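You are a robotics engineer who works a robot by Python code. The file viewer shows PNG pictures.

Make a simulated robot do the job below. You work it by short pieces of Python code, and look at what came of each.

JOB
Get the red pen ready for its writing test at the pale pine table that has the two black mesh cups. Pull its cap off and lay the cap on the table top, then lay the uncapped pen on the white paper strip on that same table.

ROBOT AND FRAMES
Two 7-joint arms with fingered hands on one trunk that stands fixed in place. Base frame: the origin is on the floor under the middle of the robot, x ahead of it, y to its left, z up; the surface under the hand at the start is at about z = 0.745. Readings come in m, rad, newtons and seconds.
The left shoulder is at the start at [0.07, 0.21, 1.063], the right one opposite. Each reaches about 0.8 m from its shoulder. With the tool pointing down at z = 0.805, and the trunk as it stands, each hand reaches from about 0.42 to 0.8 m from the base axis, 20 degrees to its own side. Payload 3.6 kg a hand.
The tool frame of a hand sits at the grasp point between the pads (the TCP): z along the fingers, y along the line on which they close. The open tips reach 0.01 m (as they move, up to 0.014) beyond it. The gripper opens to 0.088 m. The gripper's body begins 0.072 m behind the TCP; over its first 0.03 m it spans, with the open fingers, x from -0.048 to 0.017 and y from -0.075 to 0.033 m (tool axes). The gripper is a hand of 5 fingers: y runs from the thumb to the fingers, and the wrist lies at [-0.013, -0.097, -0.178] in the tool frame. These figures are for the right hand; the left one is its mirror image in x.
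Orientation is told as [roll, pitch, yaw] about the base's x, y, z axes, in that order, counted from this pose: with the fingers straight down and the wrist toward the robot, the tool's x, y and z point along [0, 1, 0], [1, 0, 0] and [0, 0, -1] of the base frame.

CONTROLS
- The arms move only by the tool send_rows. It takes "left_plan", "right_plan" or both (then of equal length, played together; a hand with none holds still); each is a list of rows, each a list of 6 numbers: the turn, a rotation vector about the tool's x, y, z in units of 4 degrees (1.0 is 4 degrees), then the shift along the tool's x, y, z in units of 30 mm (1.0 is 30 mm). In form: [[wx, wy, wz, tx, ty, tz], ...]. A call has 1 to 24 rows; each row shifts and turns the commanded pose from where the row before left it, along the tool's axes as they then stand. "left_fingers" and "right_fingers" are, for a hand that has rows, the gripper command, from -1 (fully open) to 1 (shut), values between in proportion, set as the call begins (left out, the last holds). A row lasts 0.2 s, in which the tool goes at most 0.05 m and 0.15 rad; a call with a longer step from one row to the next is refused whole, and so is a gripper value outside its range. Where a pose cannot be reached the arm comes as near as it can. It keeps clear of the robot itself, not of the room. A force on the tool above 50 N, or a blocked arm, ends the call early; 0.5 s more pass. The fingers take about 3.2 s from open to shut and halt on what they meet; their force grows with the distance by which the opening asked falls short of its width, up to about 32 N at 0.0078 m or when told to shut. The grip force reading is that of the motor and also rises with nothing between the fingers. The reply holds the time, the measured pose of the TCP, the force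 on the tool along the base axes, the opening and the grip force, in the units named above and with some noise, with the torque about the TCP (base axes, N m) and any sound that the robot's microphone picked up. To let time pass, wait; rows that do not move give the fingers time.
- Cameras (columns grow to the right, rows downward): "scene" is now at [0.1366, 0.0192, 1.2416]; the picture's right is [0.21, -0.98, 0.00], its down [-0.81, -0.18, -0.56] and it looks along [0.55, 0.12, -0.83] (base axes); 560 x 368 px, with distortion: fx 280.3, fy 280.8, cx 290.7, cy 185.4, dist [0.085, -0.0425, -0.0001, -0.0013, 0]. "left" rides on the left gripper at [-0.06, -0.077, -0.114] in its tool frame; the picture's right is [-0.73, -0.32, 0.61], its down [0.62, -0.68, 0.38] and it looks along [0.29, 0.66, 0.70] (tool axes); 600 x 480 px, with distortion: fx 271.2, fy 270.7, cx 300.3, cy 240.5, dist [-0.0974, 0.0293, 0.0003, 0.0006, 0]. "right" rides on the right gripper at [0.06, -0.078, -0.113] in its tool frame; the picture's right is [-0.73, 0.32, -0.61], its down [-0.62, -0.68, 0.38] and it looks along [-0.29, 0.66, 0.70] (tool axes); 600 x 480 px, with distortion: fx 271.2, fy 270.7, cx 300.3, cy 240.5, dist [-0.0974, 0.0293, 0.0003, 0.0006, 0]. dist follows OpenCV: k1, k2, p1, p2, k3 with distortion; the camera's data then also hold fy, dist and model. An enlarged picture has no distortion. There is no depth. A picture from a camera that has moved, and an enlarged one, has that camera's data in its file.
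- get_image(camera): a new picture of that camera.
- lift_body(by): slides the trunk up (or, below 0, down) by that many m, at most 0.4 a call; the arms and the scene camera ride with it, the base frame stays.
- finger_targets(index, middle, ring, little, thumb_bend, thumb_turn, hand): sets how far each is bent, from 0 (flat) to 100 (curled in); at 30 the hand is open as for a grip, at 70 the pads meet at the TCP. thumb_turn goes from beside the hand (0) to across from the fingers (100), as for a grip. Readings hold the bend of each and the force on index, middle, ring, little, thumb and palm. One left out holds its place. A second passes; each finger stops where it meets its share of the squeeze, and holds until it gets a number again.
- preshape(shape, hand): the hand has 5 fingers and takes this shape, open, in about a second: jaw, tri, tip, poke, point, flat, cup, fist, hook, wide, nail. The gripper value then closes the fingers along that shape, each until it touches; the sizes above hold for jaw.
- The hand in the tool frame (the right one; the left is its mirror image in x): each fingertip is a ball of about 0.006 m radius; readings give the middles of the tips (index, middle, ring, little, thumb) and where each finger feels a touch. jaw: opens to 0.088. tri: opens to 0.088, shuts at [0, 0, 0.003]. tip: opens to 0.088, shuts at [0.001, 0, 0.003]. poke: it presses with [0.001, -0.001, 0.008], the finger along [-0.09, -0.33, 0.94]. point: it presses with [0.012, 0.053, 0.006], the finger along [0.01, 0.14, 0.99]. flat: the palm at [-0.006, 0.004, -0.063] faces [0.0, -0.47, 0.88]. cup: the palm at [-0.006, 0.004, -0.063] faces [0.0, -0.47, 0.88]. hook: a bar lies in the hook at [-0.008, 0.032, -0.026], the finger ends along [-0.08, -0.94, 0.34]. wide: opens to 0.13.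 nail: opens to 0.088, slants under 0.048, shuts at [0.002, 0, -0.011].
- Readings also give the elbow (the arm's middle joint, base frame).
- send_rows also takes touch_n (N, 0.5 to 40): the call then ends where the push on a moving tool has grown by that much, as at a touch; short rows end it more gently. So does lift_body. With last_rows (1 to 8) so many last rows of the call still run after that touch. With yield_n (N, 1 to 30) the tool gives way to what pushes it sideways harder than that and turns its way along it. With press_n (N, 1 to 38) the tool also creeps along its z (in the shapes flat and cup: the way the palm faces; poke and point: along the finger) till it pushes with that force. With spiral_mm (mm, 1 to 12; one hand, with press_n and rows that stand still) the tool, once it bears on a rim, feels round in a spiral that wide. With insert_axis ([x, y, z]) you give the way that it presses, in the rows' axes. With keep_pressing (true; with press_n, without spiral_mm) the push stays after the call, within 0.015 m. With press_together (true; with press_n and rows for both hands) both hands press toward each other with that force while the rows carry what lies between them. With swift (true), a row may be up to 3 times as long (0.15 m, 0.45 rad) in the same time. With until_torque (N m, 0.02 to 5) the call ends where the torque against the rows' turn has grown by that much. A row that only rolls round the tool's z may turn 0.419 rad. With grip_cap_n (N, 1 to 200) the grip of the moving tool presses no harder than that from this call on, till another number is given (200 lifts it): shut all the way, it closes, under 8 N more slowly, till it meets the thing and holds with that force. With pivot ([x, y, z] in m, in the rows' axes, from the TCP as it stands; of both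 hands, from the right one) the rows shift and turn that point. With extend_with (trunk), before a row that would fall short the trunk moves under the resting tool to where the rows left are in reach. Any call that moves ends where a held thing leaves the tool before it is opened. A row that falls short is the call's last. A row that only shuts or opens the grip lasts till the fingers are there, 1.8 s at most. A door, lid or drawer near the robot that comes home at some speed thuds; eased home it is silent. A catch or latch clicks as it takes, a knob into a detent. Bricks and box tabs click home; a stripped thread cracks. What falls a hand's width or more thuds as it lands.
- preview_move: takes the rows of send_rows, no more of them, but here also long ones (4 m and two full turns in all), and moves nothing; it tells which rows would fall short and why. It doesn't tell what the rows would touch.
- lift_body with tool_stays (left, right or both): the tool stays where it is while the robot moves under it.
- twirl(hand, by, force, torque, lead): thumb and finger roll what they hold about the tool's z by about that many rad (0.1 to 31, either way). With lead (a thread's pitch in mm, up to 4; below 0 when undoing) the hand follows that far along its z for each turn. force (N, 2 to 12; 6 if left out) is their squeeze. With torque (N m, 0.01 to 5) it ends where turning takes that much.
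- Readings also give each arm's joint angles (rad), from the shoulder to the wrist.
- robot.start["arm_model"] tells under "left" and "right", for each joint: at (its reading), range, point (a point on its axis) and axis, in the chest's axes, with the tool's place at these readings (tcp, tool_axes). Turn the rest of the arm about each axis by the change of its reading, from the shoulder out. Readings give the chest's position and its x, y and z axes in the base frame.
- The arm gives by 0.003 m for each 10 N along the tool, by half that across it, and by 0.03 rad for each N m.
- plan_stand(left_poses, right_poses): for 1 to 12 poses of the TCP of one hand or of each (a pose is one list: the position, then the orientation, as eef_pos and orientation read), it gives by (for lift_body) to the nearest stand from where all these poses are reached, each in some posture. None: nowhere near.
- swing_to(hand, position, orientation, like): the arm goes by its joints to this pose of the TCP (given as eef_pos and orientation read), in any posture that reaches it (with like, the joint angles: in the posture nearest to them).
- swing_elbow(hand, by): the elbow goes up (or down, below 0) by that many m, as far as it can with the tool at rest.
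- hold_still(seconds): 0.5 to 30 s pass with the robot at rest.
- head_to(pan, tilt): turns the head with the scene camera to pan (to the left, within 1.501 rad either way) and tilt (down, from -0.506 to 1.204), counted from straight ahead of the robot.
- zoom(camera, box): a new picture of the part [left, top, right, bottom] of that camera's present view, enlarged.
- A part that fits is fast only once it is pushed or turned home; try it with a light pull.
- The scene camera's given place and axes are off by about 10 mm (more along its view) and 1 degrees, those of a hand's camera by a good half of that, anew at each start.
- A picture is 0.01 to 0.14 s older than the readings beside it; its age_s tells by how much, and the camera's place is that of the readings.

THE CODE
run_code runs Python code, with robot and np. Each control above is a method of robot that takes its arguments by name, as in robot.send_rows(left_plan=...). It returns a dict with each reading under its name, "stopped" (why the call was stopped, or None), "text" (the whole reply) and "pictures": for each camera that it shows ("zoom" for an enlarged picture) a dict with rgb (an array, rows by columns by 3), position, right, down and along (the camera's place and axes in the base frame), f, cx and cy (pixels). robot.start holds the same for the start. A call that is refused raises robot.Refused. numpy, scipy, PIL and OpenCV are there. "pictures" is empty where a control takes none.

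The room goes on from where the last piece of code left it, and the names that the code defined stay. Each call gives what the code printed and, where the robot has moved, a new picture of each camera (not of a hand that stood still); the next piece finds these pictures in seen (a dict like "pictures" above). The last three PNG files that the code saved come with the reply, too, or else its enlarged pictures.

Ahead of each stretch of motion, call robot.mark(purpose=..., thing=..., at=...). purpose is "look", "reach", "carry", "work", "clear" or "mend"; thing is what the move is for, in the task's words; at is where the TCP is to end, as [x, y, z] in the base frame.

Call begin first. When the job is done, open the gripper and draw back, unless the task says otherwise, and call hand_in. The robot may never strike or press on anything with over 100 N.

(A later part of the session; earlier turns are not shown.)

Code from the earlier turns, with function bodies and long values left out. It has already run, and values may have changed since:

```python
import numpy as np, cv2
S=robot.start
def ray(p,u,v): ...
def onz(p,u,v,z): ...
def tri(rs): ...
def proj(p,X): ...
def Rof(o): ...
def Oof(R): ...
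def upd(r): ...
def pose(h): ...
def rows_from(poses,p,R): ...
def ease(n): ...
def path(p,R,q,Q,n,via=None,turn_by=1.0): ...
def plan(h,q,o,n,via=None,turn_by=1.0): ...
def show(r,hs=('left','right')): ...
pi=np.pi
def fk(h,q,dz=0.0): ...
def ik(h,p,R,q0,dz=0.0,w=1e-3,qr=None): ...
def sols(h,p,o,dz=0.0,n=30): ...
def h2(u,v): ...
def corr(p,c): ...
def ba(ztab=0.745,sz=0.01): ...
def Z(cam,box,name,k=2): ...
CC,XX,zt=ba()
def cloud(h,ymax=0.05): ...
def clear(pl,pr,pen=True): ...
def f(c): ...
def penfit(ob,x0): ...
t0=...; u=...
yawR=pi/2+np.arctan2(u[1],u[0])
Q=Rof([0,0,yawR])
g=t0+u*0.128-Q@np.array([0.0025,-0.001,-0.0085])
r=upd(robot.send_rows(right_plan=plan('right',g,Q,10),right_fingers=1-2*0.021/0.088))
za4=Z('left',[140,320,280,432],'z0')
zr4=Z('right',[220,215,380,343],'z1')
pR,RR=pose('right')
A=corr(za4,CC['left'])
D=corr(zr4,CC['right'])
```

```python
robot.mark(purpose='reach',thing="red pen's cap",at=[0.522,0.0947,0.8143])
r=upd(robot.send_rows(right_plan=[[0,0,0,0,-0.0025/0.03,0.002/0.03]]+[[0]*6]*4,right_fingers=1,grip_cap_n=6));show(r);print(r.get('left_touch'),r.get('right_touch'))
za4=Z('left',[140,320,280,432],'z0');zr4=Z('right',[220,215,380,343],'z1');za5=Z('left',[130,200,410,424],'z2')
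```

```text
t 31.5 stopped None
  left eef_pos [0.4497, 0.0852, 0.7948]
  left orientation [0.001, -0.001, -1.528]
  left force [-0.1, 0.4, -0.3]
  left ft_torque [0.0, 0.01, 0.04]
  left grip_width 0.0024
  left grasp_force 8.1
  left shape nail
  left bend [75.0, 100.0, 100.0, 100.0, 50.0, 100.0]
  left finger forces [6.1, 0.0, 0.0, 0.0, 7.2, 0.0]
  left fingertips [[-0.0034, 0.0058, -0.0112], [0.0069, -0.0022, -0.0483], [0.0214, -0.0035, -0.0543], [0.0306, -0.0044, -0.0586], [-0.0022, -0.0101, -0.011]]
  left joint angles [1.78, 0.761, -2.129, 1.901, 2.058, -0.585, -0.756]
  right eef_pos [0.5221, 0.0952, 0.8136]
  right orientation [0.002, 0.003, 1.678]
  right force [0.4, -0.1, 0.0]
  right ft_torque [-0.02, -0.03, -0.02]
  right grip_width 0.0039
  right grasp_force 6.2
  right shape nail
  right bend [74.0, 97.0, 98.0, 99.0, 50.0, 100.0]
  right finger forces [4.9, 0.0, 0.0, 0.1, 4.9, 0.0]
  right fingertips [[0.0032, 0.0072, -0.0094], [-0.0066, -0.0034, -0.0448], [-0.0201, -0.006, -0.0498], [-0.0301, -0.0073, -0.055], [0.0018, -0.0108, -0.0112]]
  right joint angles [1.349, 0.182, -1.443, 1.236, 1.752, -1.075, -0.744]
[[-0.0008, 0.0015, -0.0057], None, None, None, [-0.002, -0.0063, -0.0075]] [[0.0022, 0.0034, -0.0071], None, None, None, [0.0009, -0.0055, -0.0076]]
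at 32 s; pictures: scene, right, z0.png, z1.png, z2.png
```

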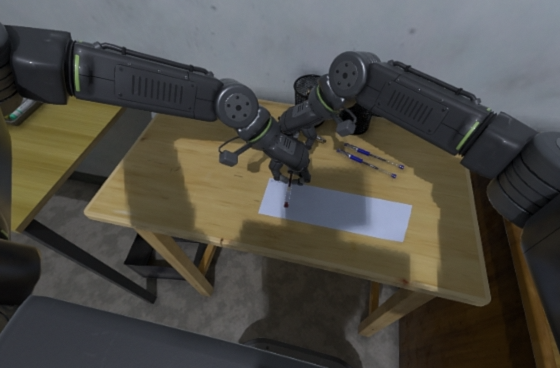

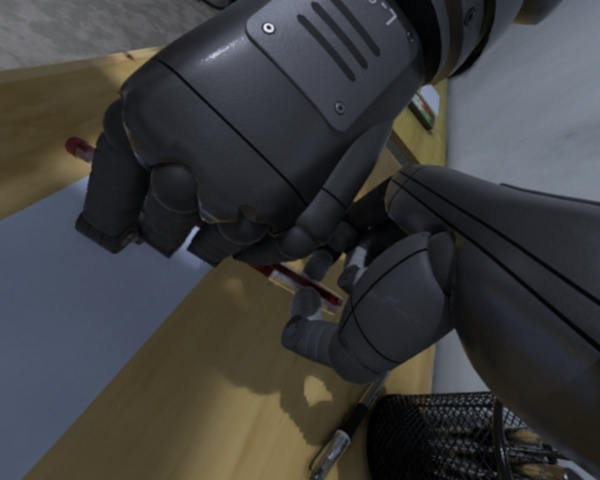

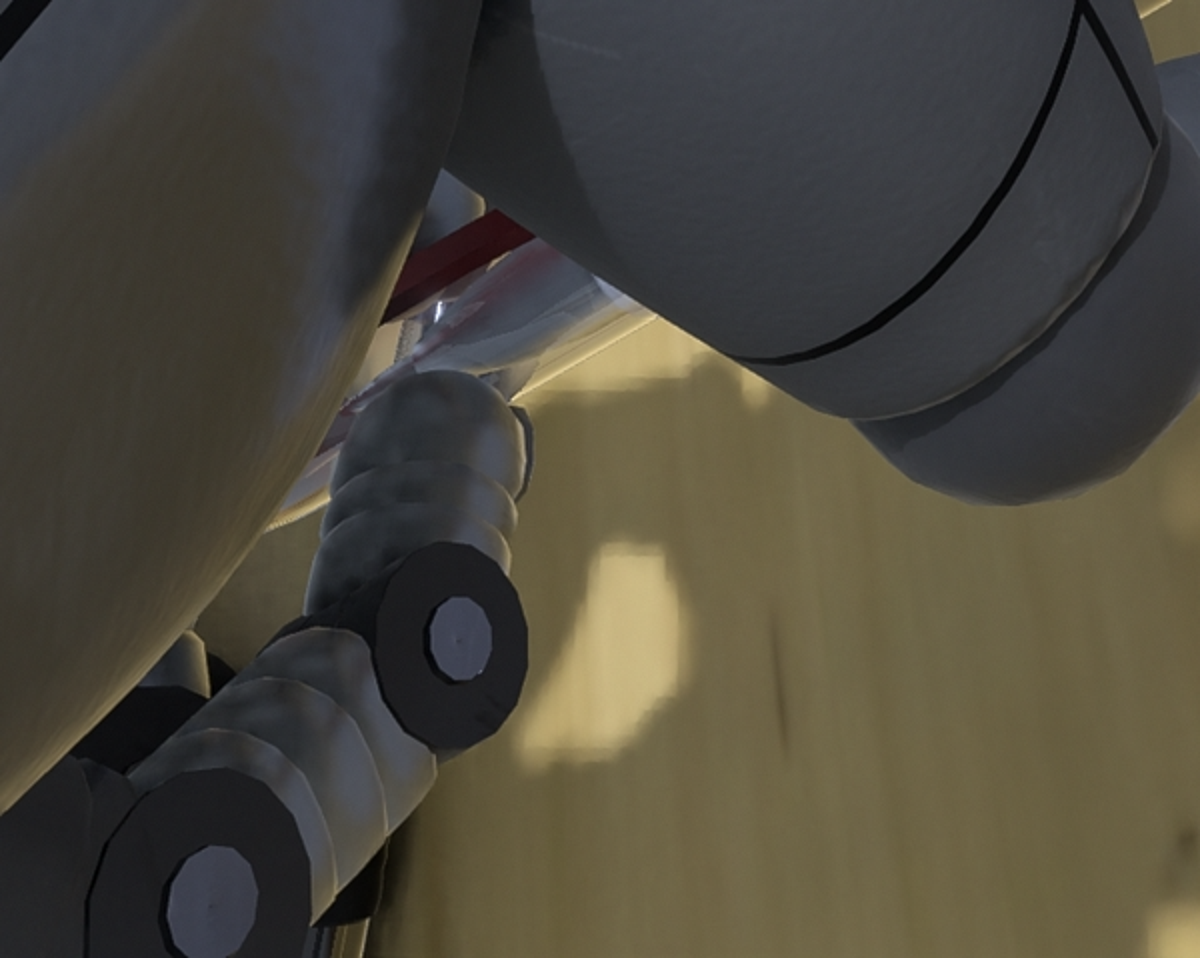

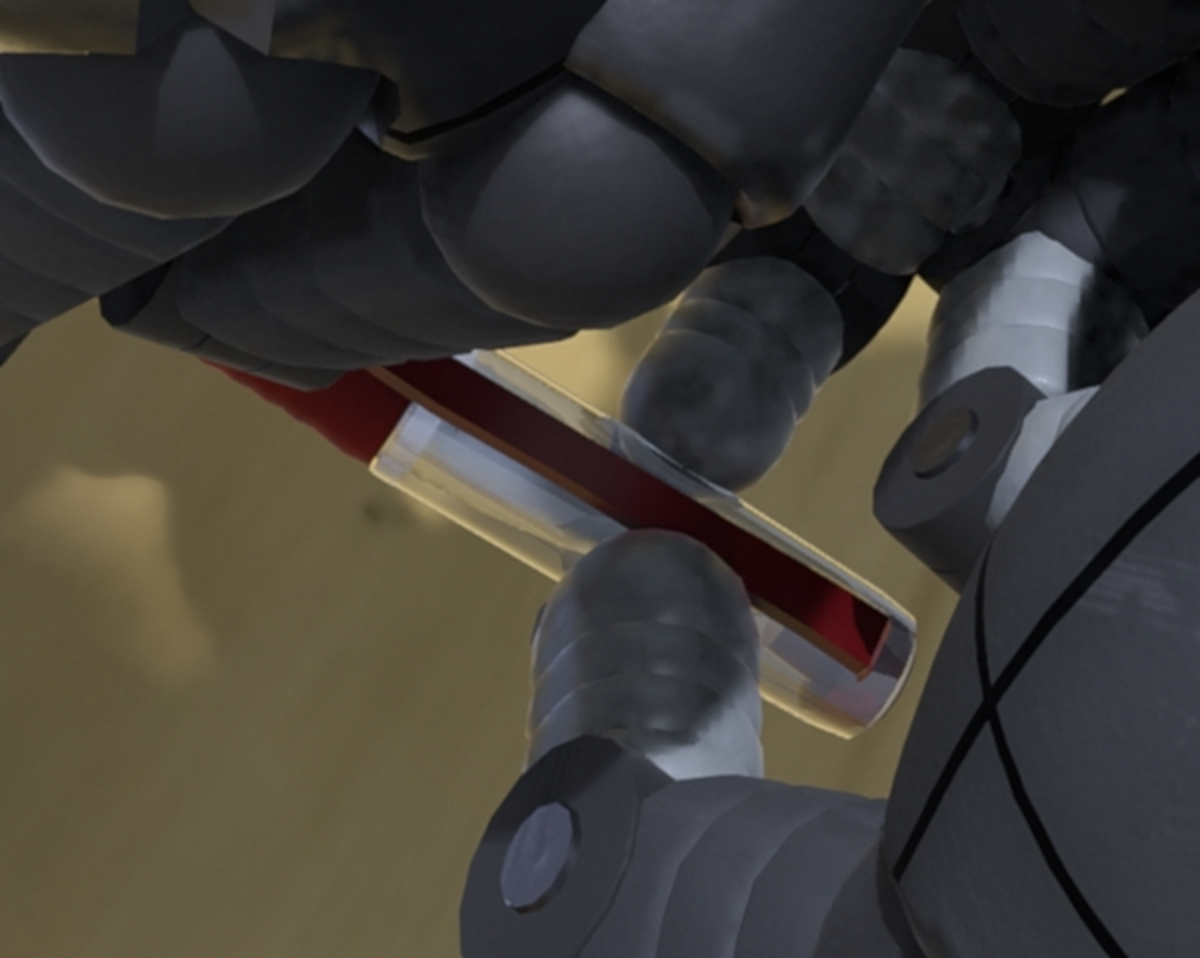

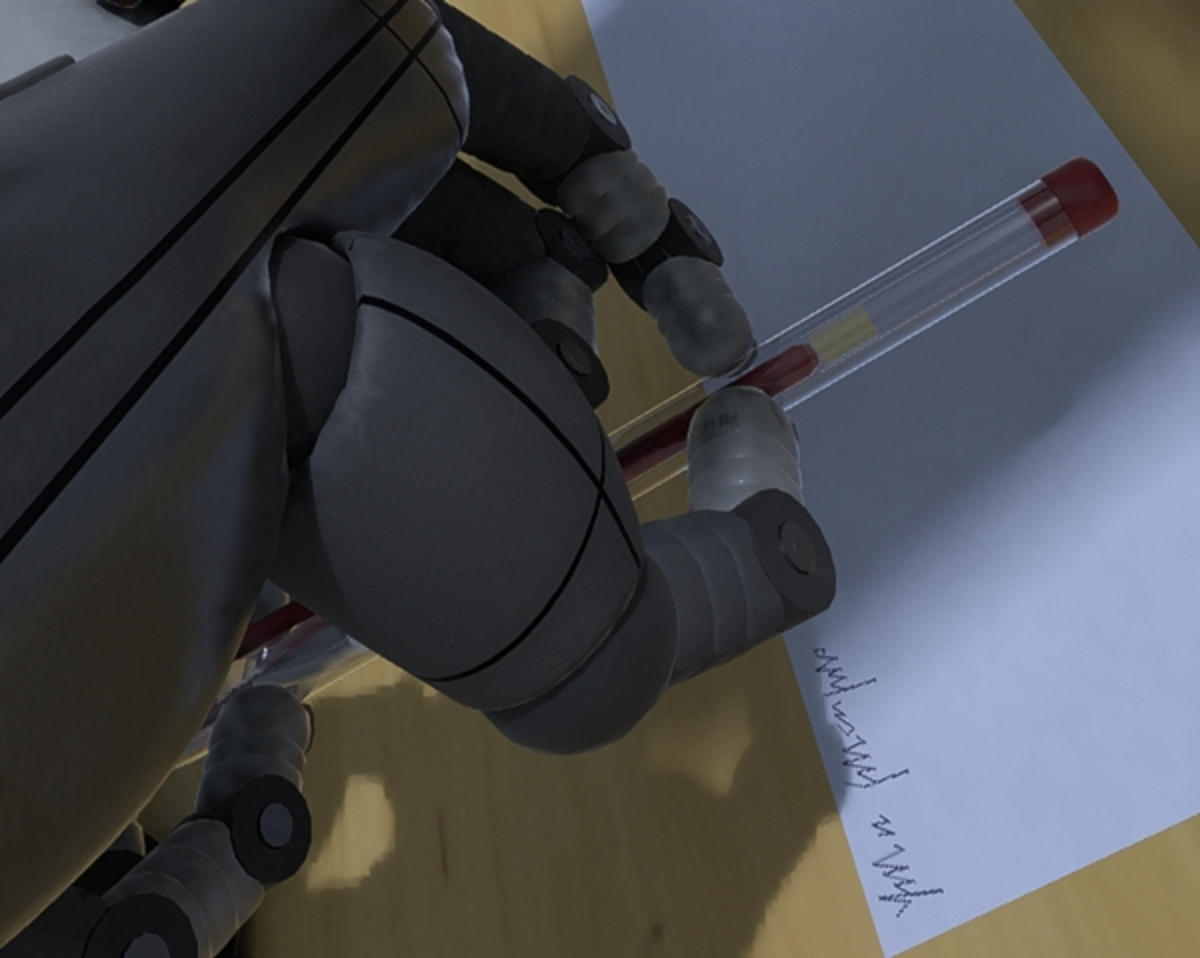

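```python
pL,RL=pose('left');pR,RR=pose('right')
a=pL+RL@np.array([-0.002,-0.0023,-0.0075]);b=pR+RR@np.array([0.002,-0.0015,-0.0085]);u=(b-a)/np.linalg.norm(b-a);print(u)
def step(h,v):
    return [0,0,0]+[float(x) for x in pose(h)[1].T@np.array(v)/0.03]
robot.mark(purpose='work',thing="red pen's cap",at=[float(x) for x in pR+u*0.05])
r=upd(robot.send_rows(right_plan=[[0]*6]*2+[step('right',u*0.003)]*2,right_fingers=1,grip_cap_n=9));show(r);print(r.get('left_touch'),r.get('right_touch'));print([l for l in r['text'].split('\n') if 'sound' in l.lower() or 'hear' in l.lower()])
zr4=Z('right',[220,215,380,343],'z1');za5=Z('left',[130,200,410,424],'z2')
```

```text
[0.9617 0.0807 0.2621]
t 32.7 stopped None
  left eef_pos [0.4512, 0.0852, 0.795]
  left orientation [0.001, -0.002, -1.528]
  left force [3.2, -0.2, 0.0]
  left ft_torque [0.0, 0.01, -0.02]
  left grip_width 0.0024
  left grasp_force 7.8
  left shape nail
  left bend [75.0, 100.0, 100.0, 100.0, 50.0, 100.0]
  left finger forces [7.1, 0.0, 0.0, 0.0, 7.8, 0.0]
  left fingertips [[-0.0034, 0.0058, -0.0112], [0.0069, -0.0022, -0.0483], [0.0214, -0.0035, -0.0543], [0.0306, -0.0044, -0.0586], [-0.0021, -0.0098, -0.0112]]
  left joint angles [1.78, 0.759, -2.128, 1.899, 2.059, -0.586, -0.759]
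  right eef_pos [0.5258, 0.0948, 0.815]
  right orientation [0.001, 0.002, 1.68]
  right force [-2.6, -0.3, -1.6]
  right ft_torque [0.02, -0.02, -0.07]
  right grip_width 0.0038
  right grasp_force 8.9
  right shape nail
  right bend [75.0, 100.0, 100.0, 100.0, 50.0, 100.0]
  right finger forces [8.8, 0.1, 0.0, 0.0, 8.5, 0.1]
  right fingertips [[0.0042, 0.0066, -0.0096], [-0.0073, -0.0019, -0.0488], [-0.0211, -0.0039, -0.055], [-0.0312, -0.0051, -0.0591], [0.0027, -0.0113, -0.0118]]
  right joint angles [1.363, 0.173, -1.463, 1.211, 1.78, -1.068, -0.763]
[[-0.0009, 0.0022, -0.0058], None, None, None, [0.0001, -0.0064, -0.0071]] [[0.0061, 0.0027, -0.0072], None, None, None, [0.0015, -0.0073, -0.0085]]
[]
at 33 s; pictures: scene, right, z1.png, z2.png
```

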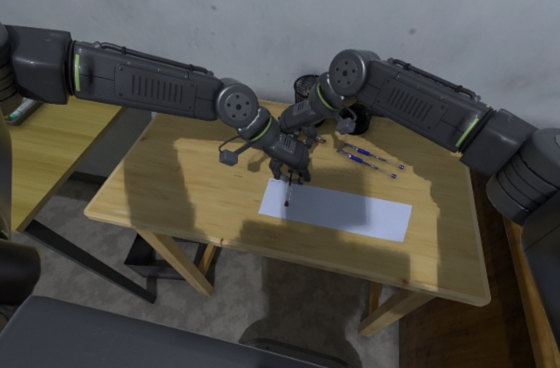

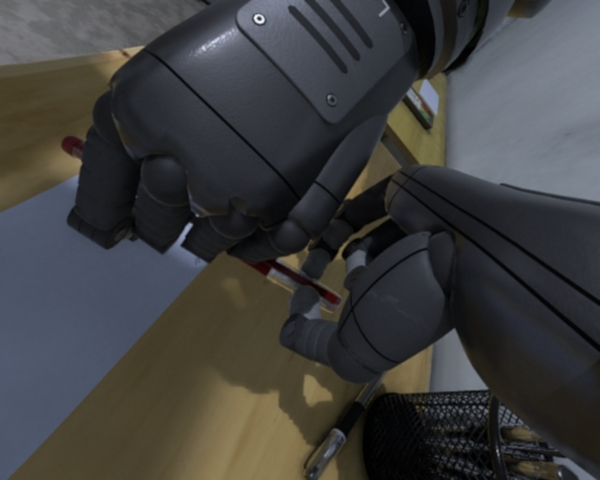

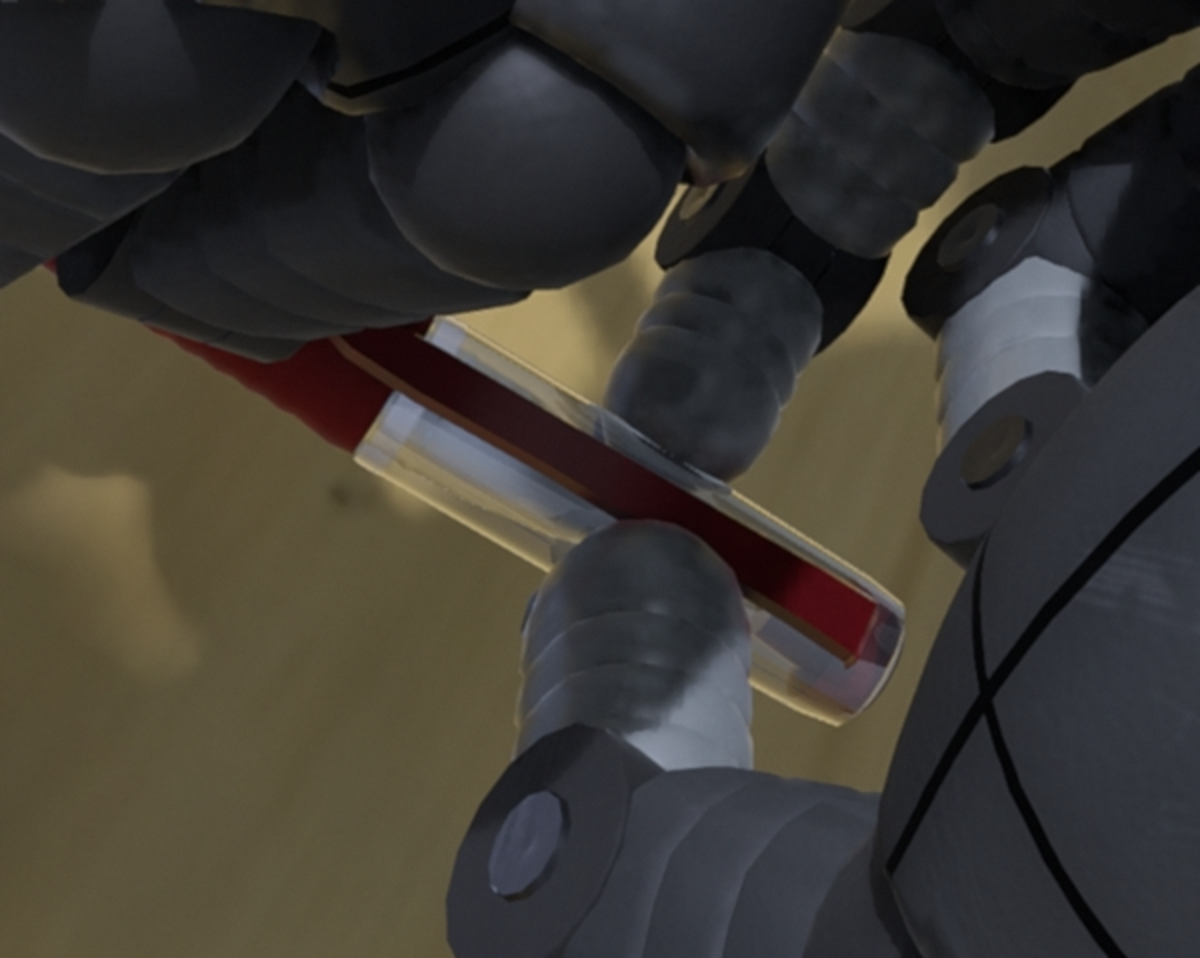

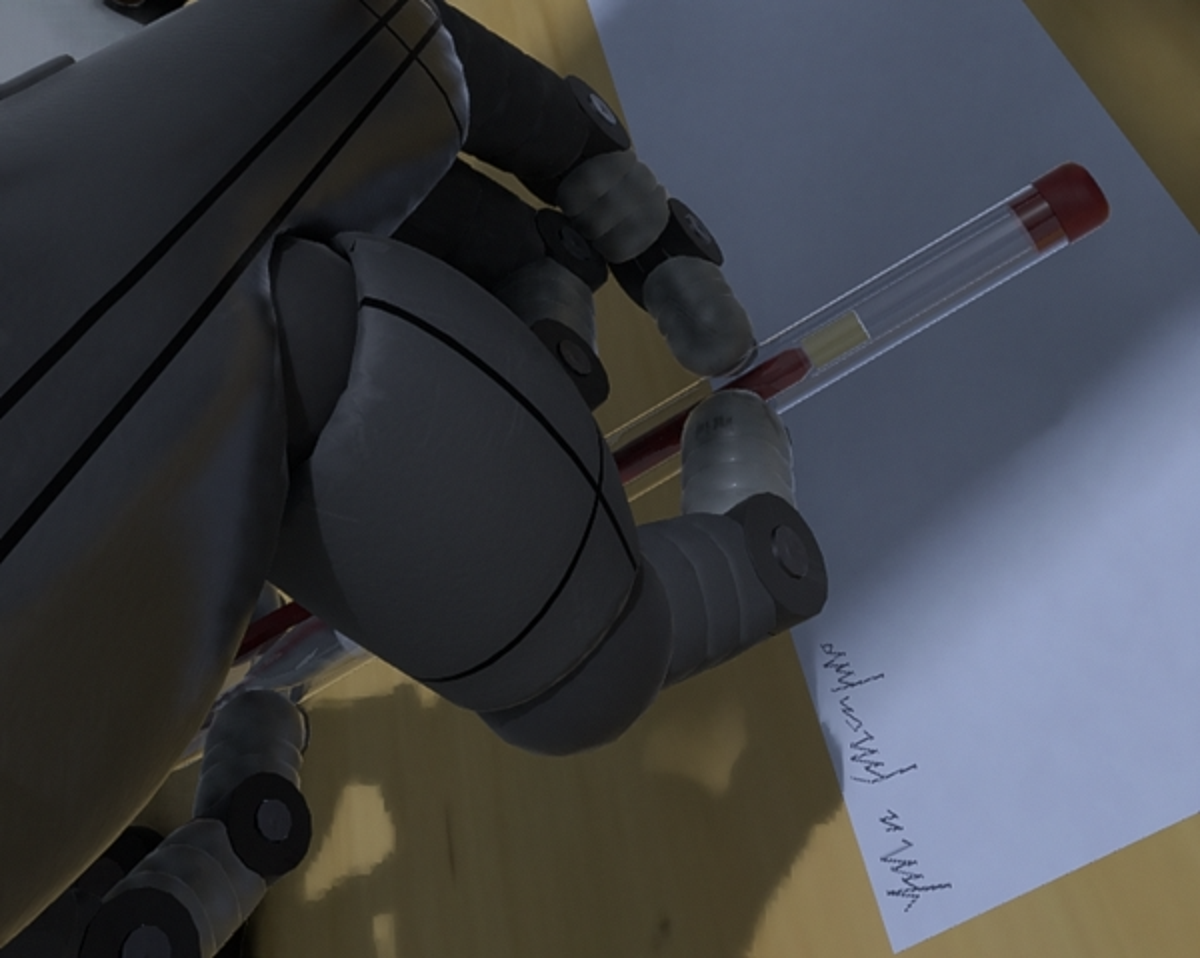

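```python
r=upd(robot.send_rows(left_plan=[step('left',-u*0.0012)]*4,right_plan=[step('right',u*0.0014)]*4,left_fingers=1,right_fingers=1,grip_cap_n=11));show(r);print(r.get('left_touch'),r.get('right_touch'));print([k for k in r.keys() if k not in S])
zr4=Z('right',[220,215,380,343],'z1');za5=Z('left',[130,200,410,424],'z2')
```

```text
t 33.9 stopped None
  left eef_pos [0.4449, 0.0861, 0.7946]
  left orientation [0.001, -0.001, -1.526]
  left force [0.1, 0.5, -0.1]
  left ft_torque [0.01, -0.07, 0.07]
  left grip_width 0.0033
  left grasp_force 10.6
  left shape nail
  left bend [75.0, 100.0, 100.0, 100.0, 50.0, 100.0]
  left finger forces [8.4, 0.0, 0.0, 0.0, 10.0, 0.0]
  left fingertips [[-0.0063, 0.0055, -0.0093], [0.0069, -0.0022, -0.0483], [0.0214, -0.0035, -0.0543], [0.0306, -0.0044, -0.0586], [-0.0013, -0.0116, -0.012]]
  left joint angles [1.785, 0.764, -2.138, 1.918, 2.042, -0.574, -0.74]
  right eef_pos [0.5331, 0.0952, 0.8168]
  right orientation [0.0, 0.003, 1.677]
  right force [-0.2, -0.9, 0.7]
  right ft_torque [0.02, -0.03, 0.01]
  right grip_width 0.0027
  right grasp_force 10.7
  right shape nail
  right bend [75.0, 100.0, 100.0, 100.0, 50.0, 100.0]
  right finger forces [10.3, 0.0, 0.0, 0.1, 10.9, 0.0]
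  right fingertips [[0.0048, 0.0064, -0.0103], [-0.0073, -0.0019, -0.0488], [-0.0211, -0.0039, -0.055], [-0.0312, -0.0051, -0.0591], [0.0029, -0.011, -0.0113]]
  right joint angles [1.368, 0.157, -1.454, 1.169, 1.791, -1.082, -0.787]
[[-0.0089, 0.0019, -0.0053], None, None, None, [-0.0004, -0.0072, -0.0067]] [[0.0017, 0.0032, -0.0062], None, None, None, [0.0039, -0.0069, -0.0072]]
['left_touch', 'right_touch', "left joints allow a turn about the tool's z of", "right joints allow a turn about the tool's z of", 'heard']
at 34 s; pictures: scene, right, left, z1.png, z2.png
```

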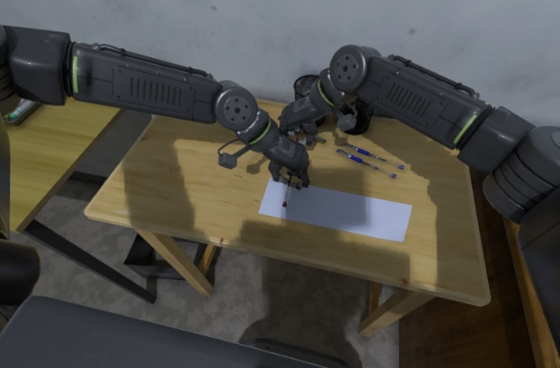

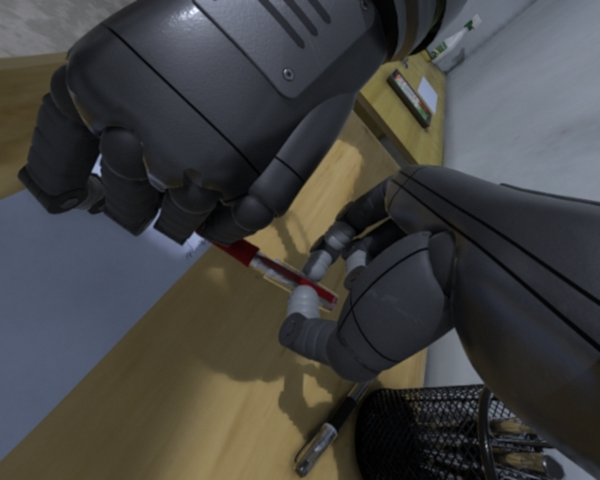

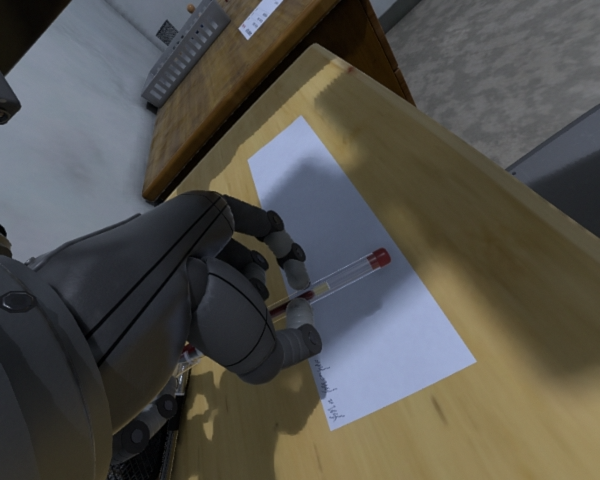

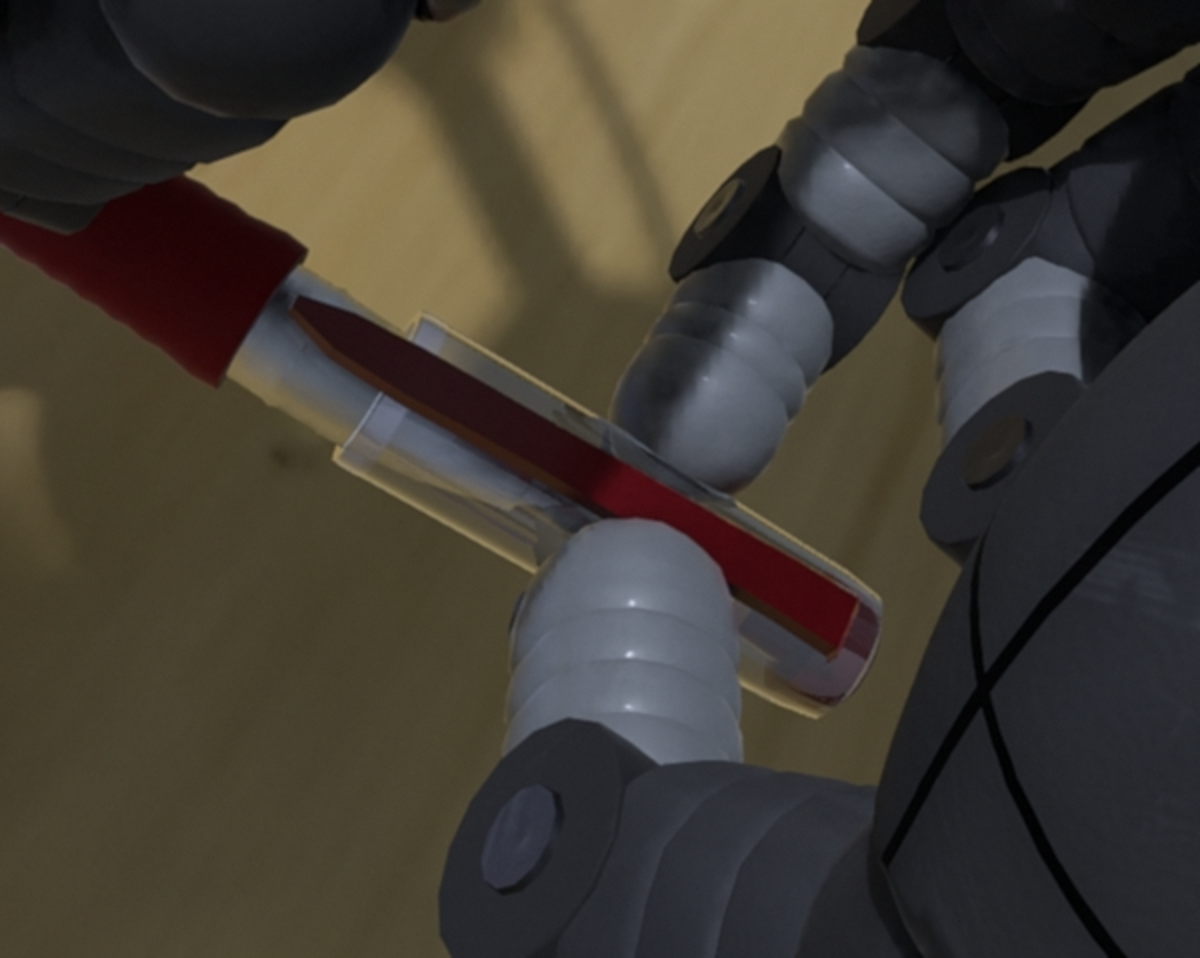

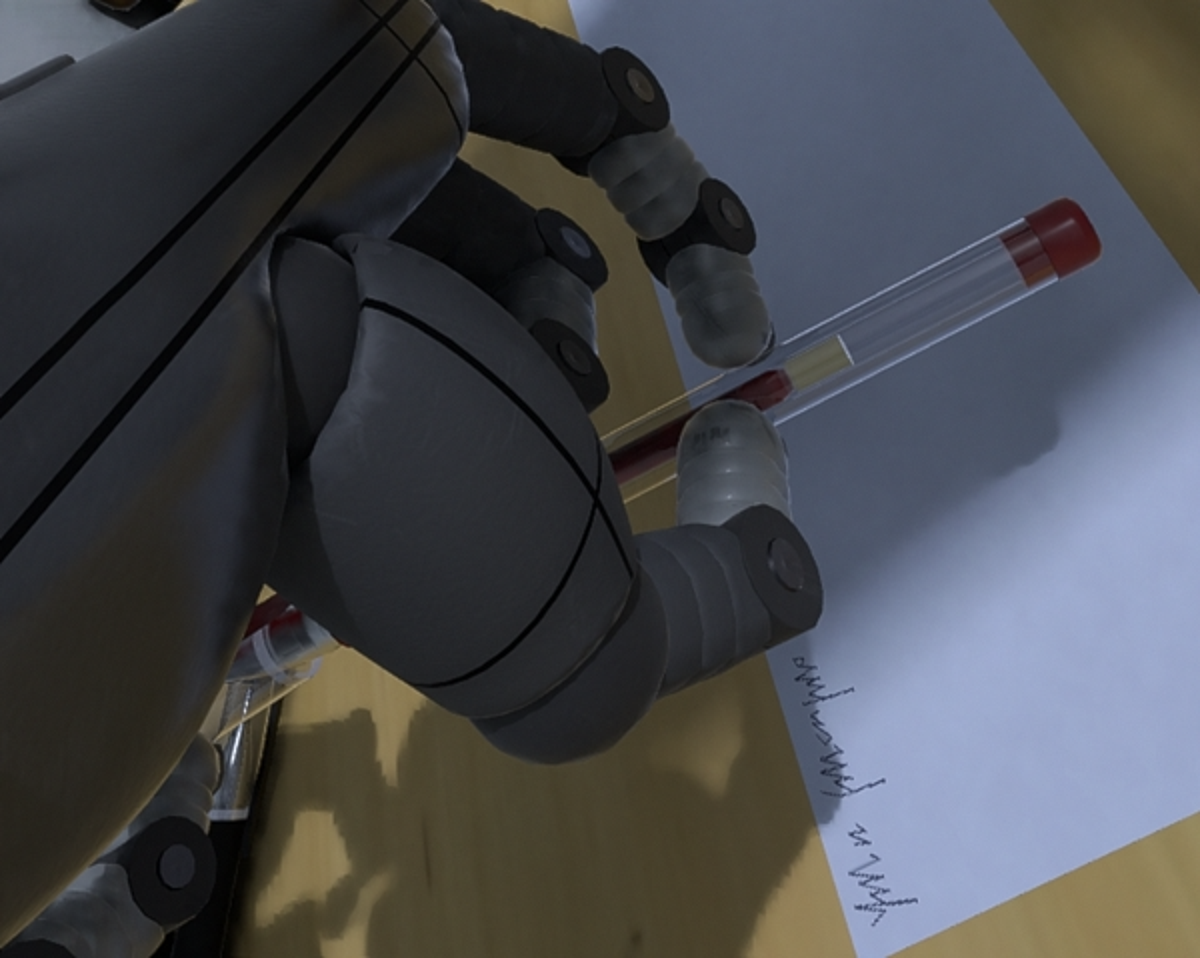

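```python
print(r.get('heard'))
r=upd(robot.send_rows(left_plan=[[0]*6]*4,right_plan=[[0]*6]*2+[step('right',u*0.0015)]*2,left_fingers=1,right_fingers=1,grip_cap_n=5));show(r);print(r.get('left_touch'),r.get('right_touch'),r.get('heard'))
zr4=Z('right',[200,200,380,344],'z1');za5=Z('left',[130,200,410,424],'z2')
```

```text
pop
t 35.2 stopped None
  left eef_pos [0.4448, 0.0859, 0.7946]
  left orientation [0.001, -0.001, -1.528]
  left force [0.8, 0.3, -0.1]
  left ft_torque [0.0, 0.01, 0.0]
  left grip_width 0.0032
  left grasp_force 5.0
  left shape nail
  left bend [75.0, 100.0, 100.0, 100.0, 50.0, 100.0]
  left finger forces [4.3, 0.1, 0.0, 0.0, 5.2, 0.0]
  left fingertips [[-0.0037, 0.0069, -0.0097], [0.0069, -0.0022, -0.0483], [0.0212, -0.0043, -0.0541], [0.0306, -0.0044, -0.0586], [-0.004, -0.011, -0.0112]]
  left joint angles [1.784, 0.764, -2.136, 1.918, 2.044, -0.574, -0.742]
  right eef_pos [0.5367, 0.0956, 0.8185]
  right orientation [0.001, 0.003, 1.679]
  right force [0.3, 0.2, -0.3]
  right ft_torque [0.01, -0.02, -0.01]
  right grip_width 0.0034
  right grasp_force 5.0
  right shape nail
  right bend [75.0, 100.0, 100.0, 100.0, 50.0, 100.0]
  right finger forces [5.6, 0.0, 0.1, 0.0, 5.5, 0.0]
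  right fingertips [[0.003, 0.0075, -0.0104], [-0.0073, -0.0019, -0.0488], [-0.0223, -0.0034, -0.0539], [-0.0312, -0.0051, -0.0591], [0.0022, -0.0109, -0.0114]]
  right joint angles [1.368, 0.147, -1.45, 1.148, 1.796, -1.089, -0.801]
[[-0.0011, 0.0021, -0.0059], None, None, None, [-0.0022, -0.006, -0.0062]] [[0.002, 0.0031, -0.007], None, None, None, [0.0022, -0.007, -0.0086]] None
at 35 s; pictures: scene, right, z1.png, z2.png
```

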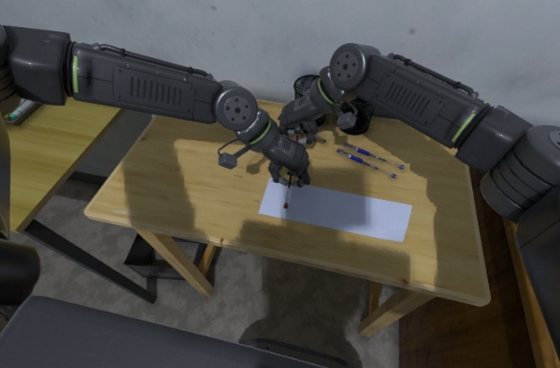

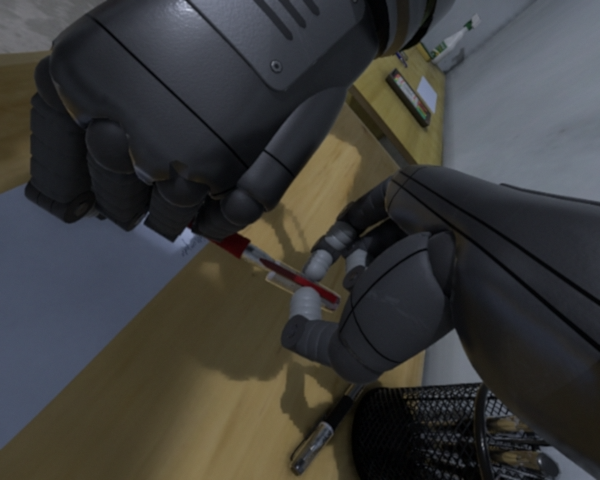

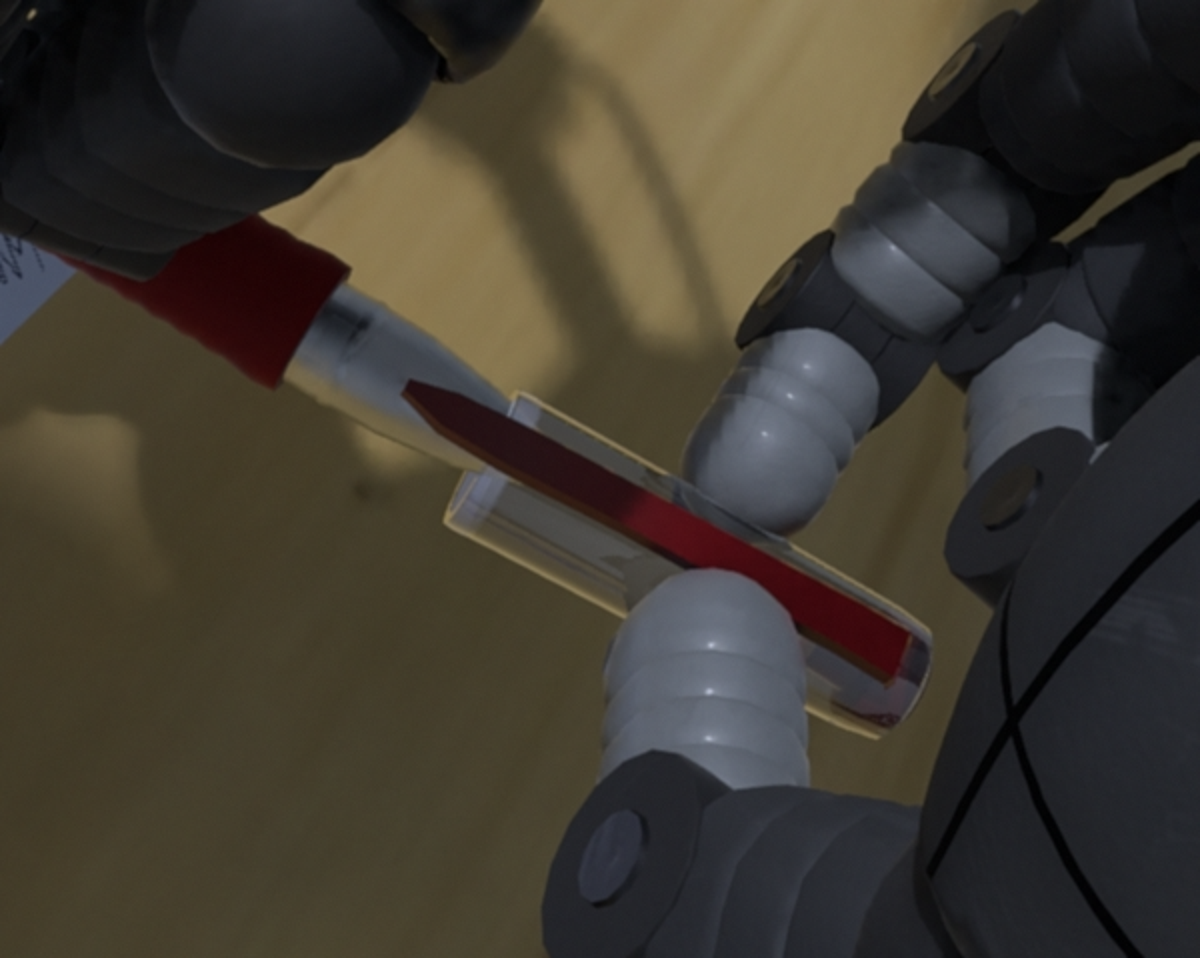

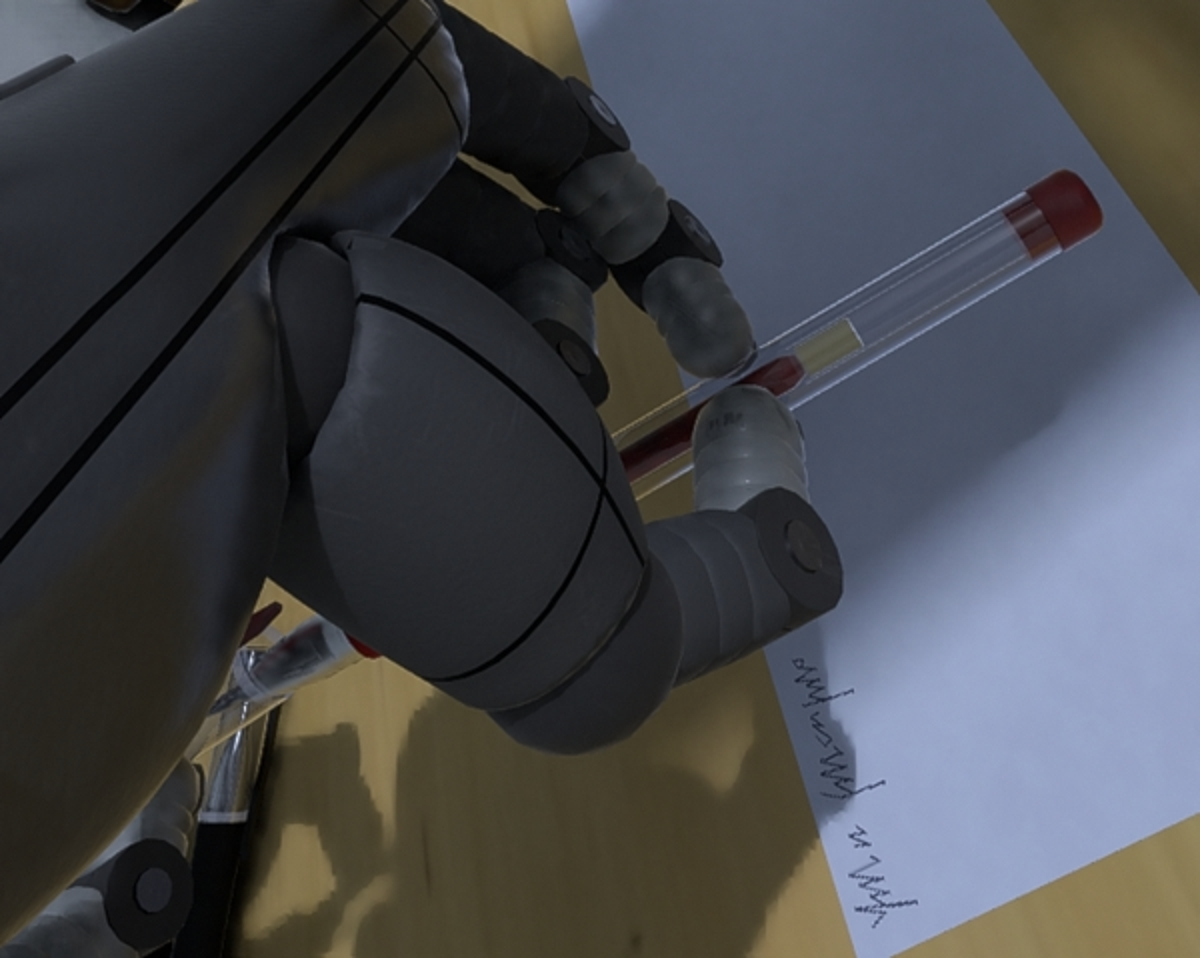

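```python
robot.mark(purpose='work',thing="red pen's cap",at=[float(x) for x in pose('right')[0]+u*0.02])
r=upd(robot.send_rows(left_plan=[step('left',-u*0.003)]*4,right_plan=[step('right',u*0.005)]*4));show(r);print(r.get('left_touch'),r.get('right_touch'),r.get('heard'))
zr4=Z('right',[160,170,380,346],'z1');za5=Z('left',[130,200,410,424],'z0');zc4=Z('scene',[250,110,350,220],'z2')
```

```text
t 36.6 stopped None
  left eef_pos [0.434, 0.0855, 0.7907]
  left orientation [0.001, -0.001, -1.528]
  left force [-0.1, 0.9, 0.5]
  left ft_torque [0.04, -0.01, 0.0]
  left grip_width 0.0032
  left grasp_force 5.5
  left shape nail
  left bend [75.0, 100.0, 100.0, 100.0, 50.0, 100.0]
  left finger forces [4.1, 0.0, 0.0, 0.0, 4.9, 0.0]
  left fingertips [[-0.0037, 0.0069, -0.0097], [0.0073, -0.0012, -0.0487], [0.0212, -0.0043, -0.0541], [0.0294, -0.0054, -0.0579], [-0.0029, -0.0112, -0.0114]]
  left joint angles [1.81, 0.766, -2.18, 1.963, 2.019, -0.532, -0.709]
  right eef_pos [0.5556, 0.0971, 0.8238]
  right orientation [0.002, 0.006, 1.677]
  right force [-0.2, 0.0, 0.0]
  right ft_torque [-0.03, 0.03, 0.01]
  right grip_width 0.0034
  right grasp_force 5.1
  right shape nail
  right bend [75.0, 100.0, 100.0, 100.0, 50.0, 100.0]
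  right finger forces [5.7, 0.0, 0.0, 0.0, 5.6, 0.0]
  right fingertips [[0.003, 0.0075, -0.0104], [-0.0073, -0.0019, -0.0488], [-0.0223, -0.0034, -0.0539], [-0.0312, -0.0051, -0.0591], [0.0022, -0.0109, -0.0114]]
  right joint angles [1.379, 0.091, -1.424, 1.011, 1.82, -1.133, -0.88]
[[-0.0015, 0.0027, -0.0064], None, None, None, [-0.0024, -0.0053, -0.006]] [[0.0016, 0.0028, -0.0066], None, None, None, [0.003, -0.0074, -0.0088]] None
at 37 s; pictures: scene, right, left, z1.png, z0.png, z2.png
```

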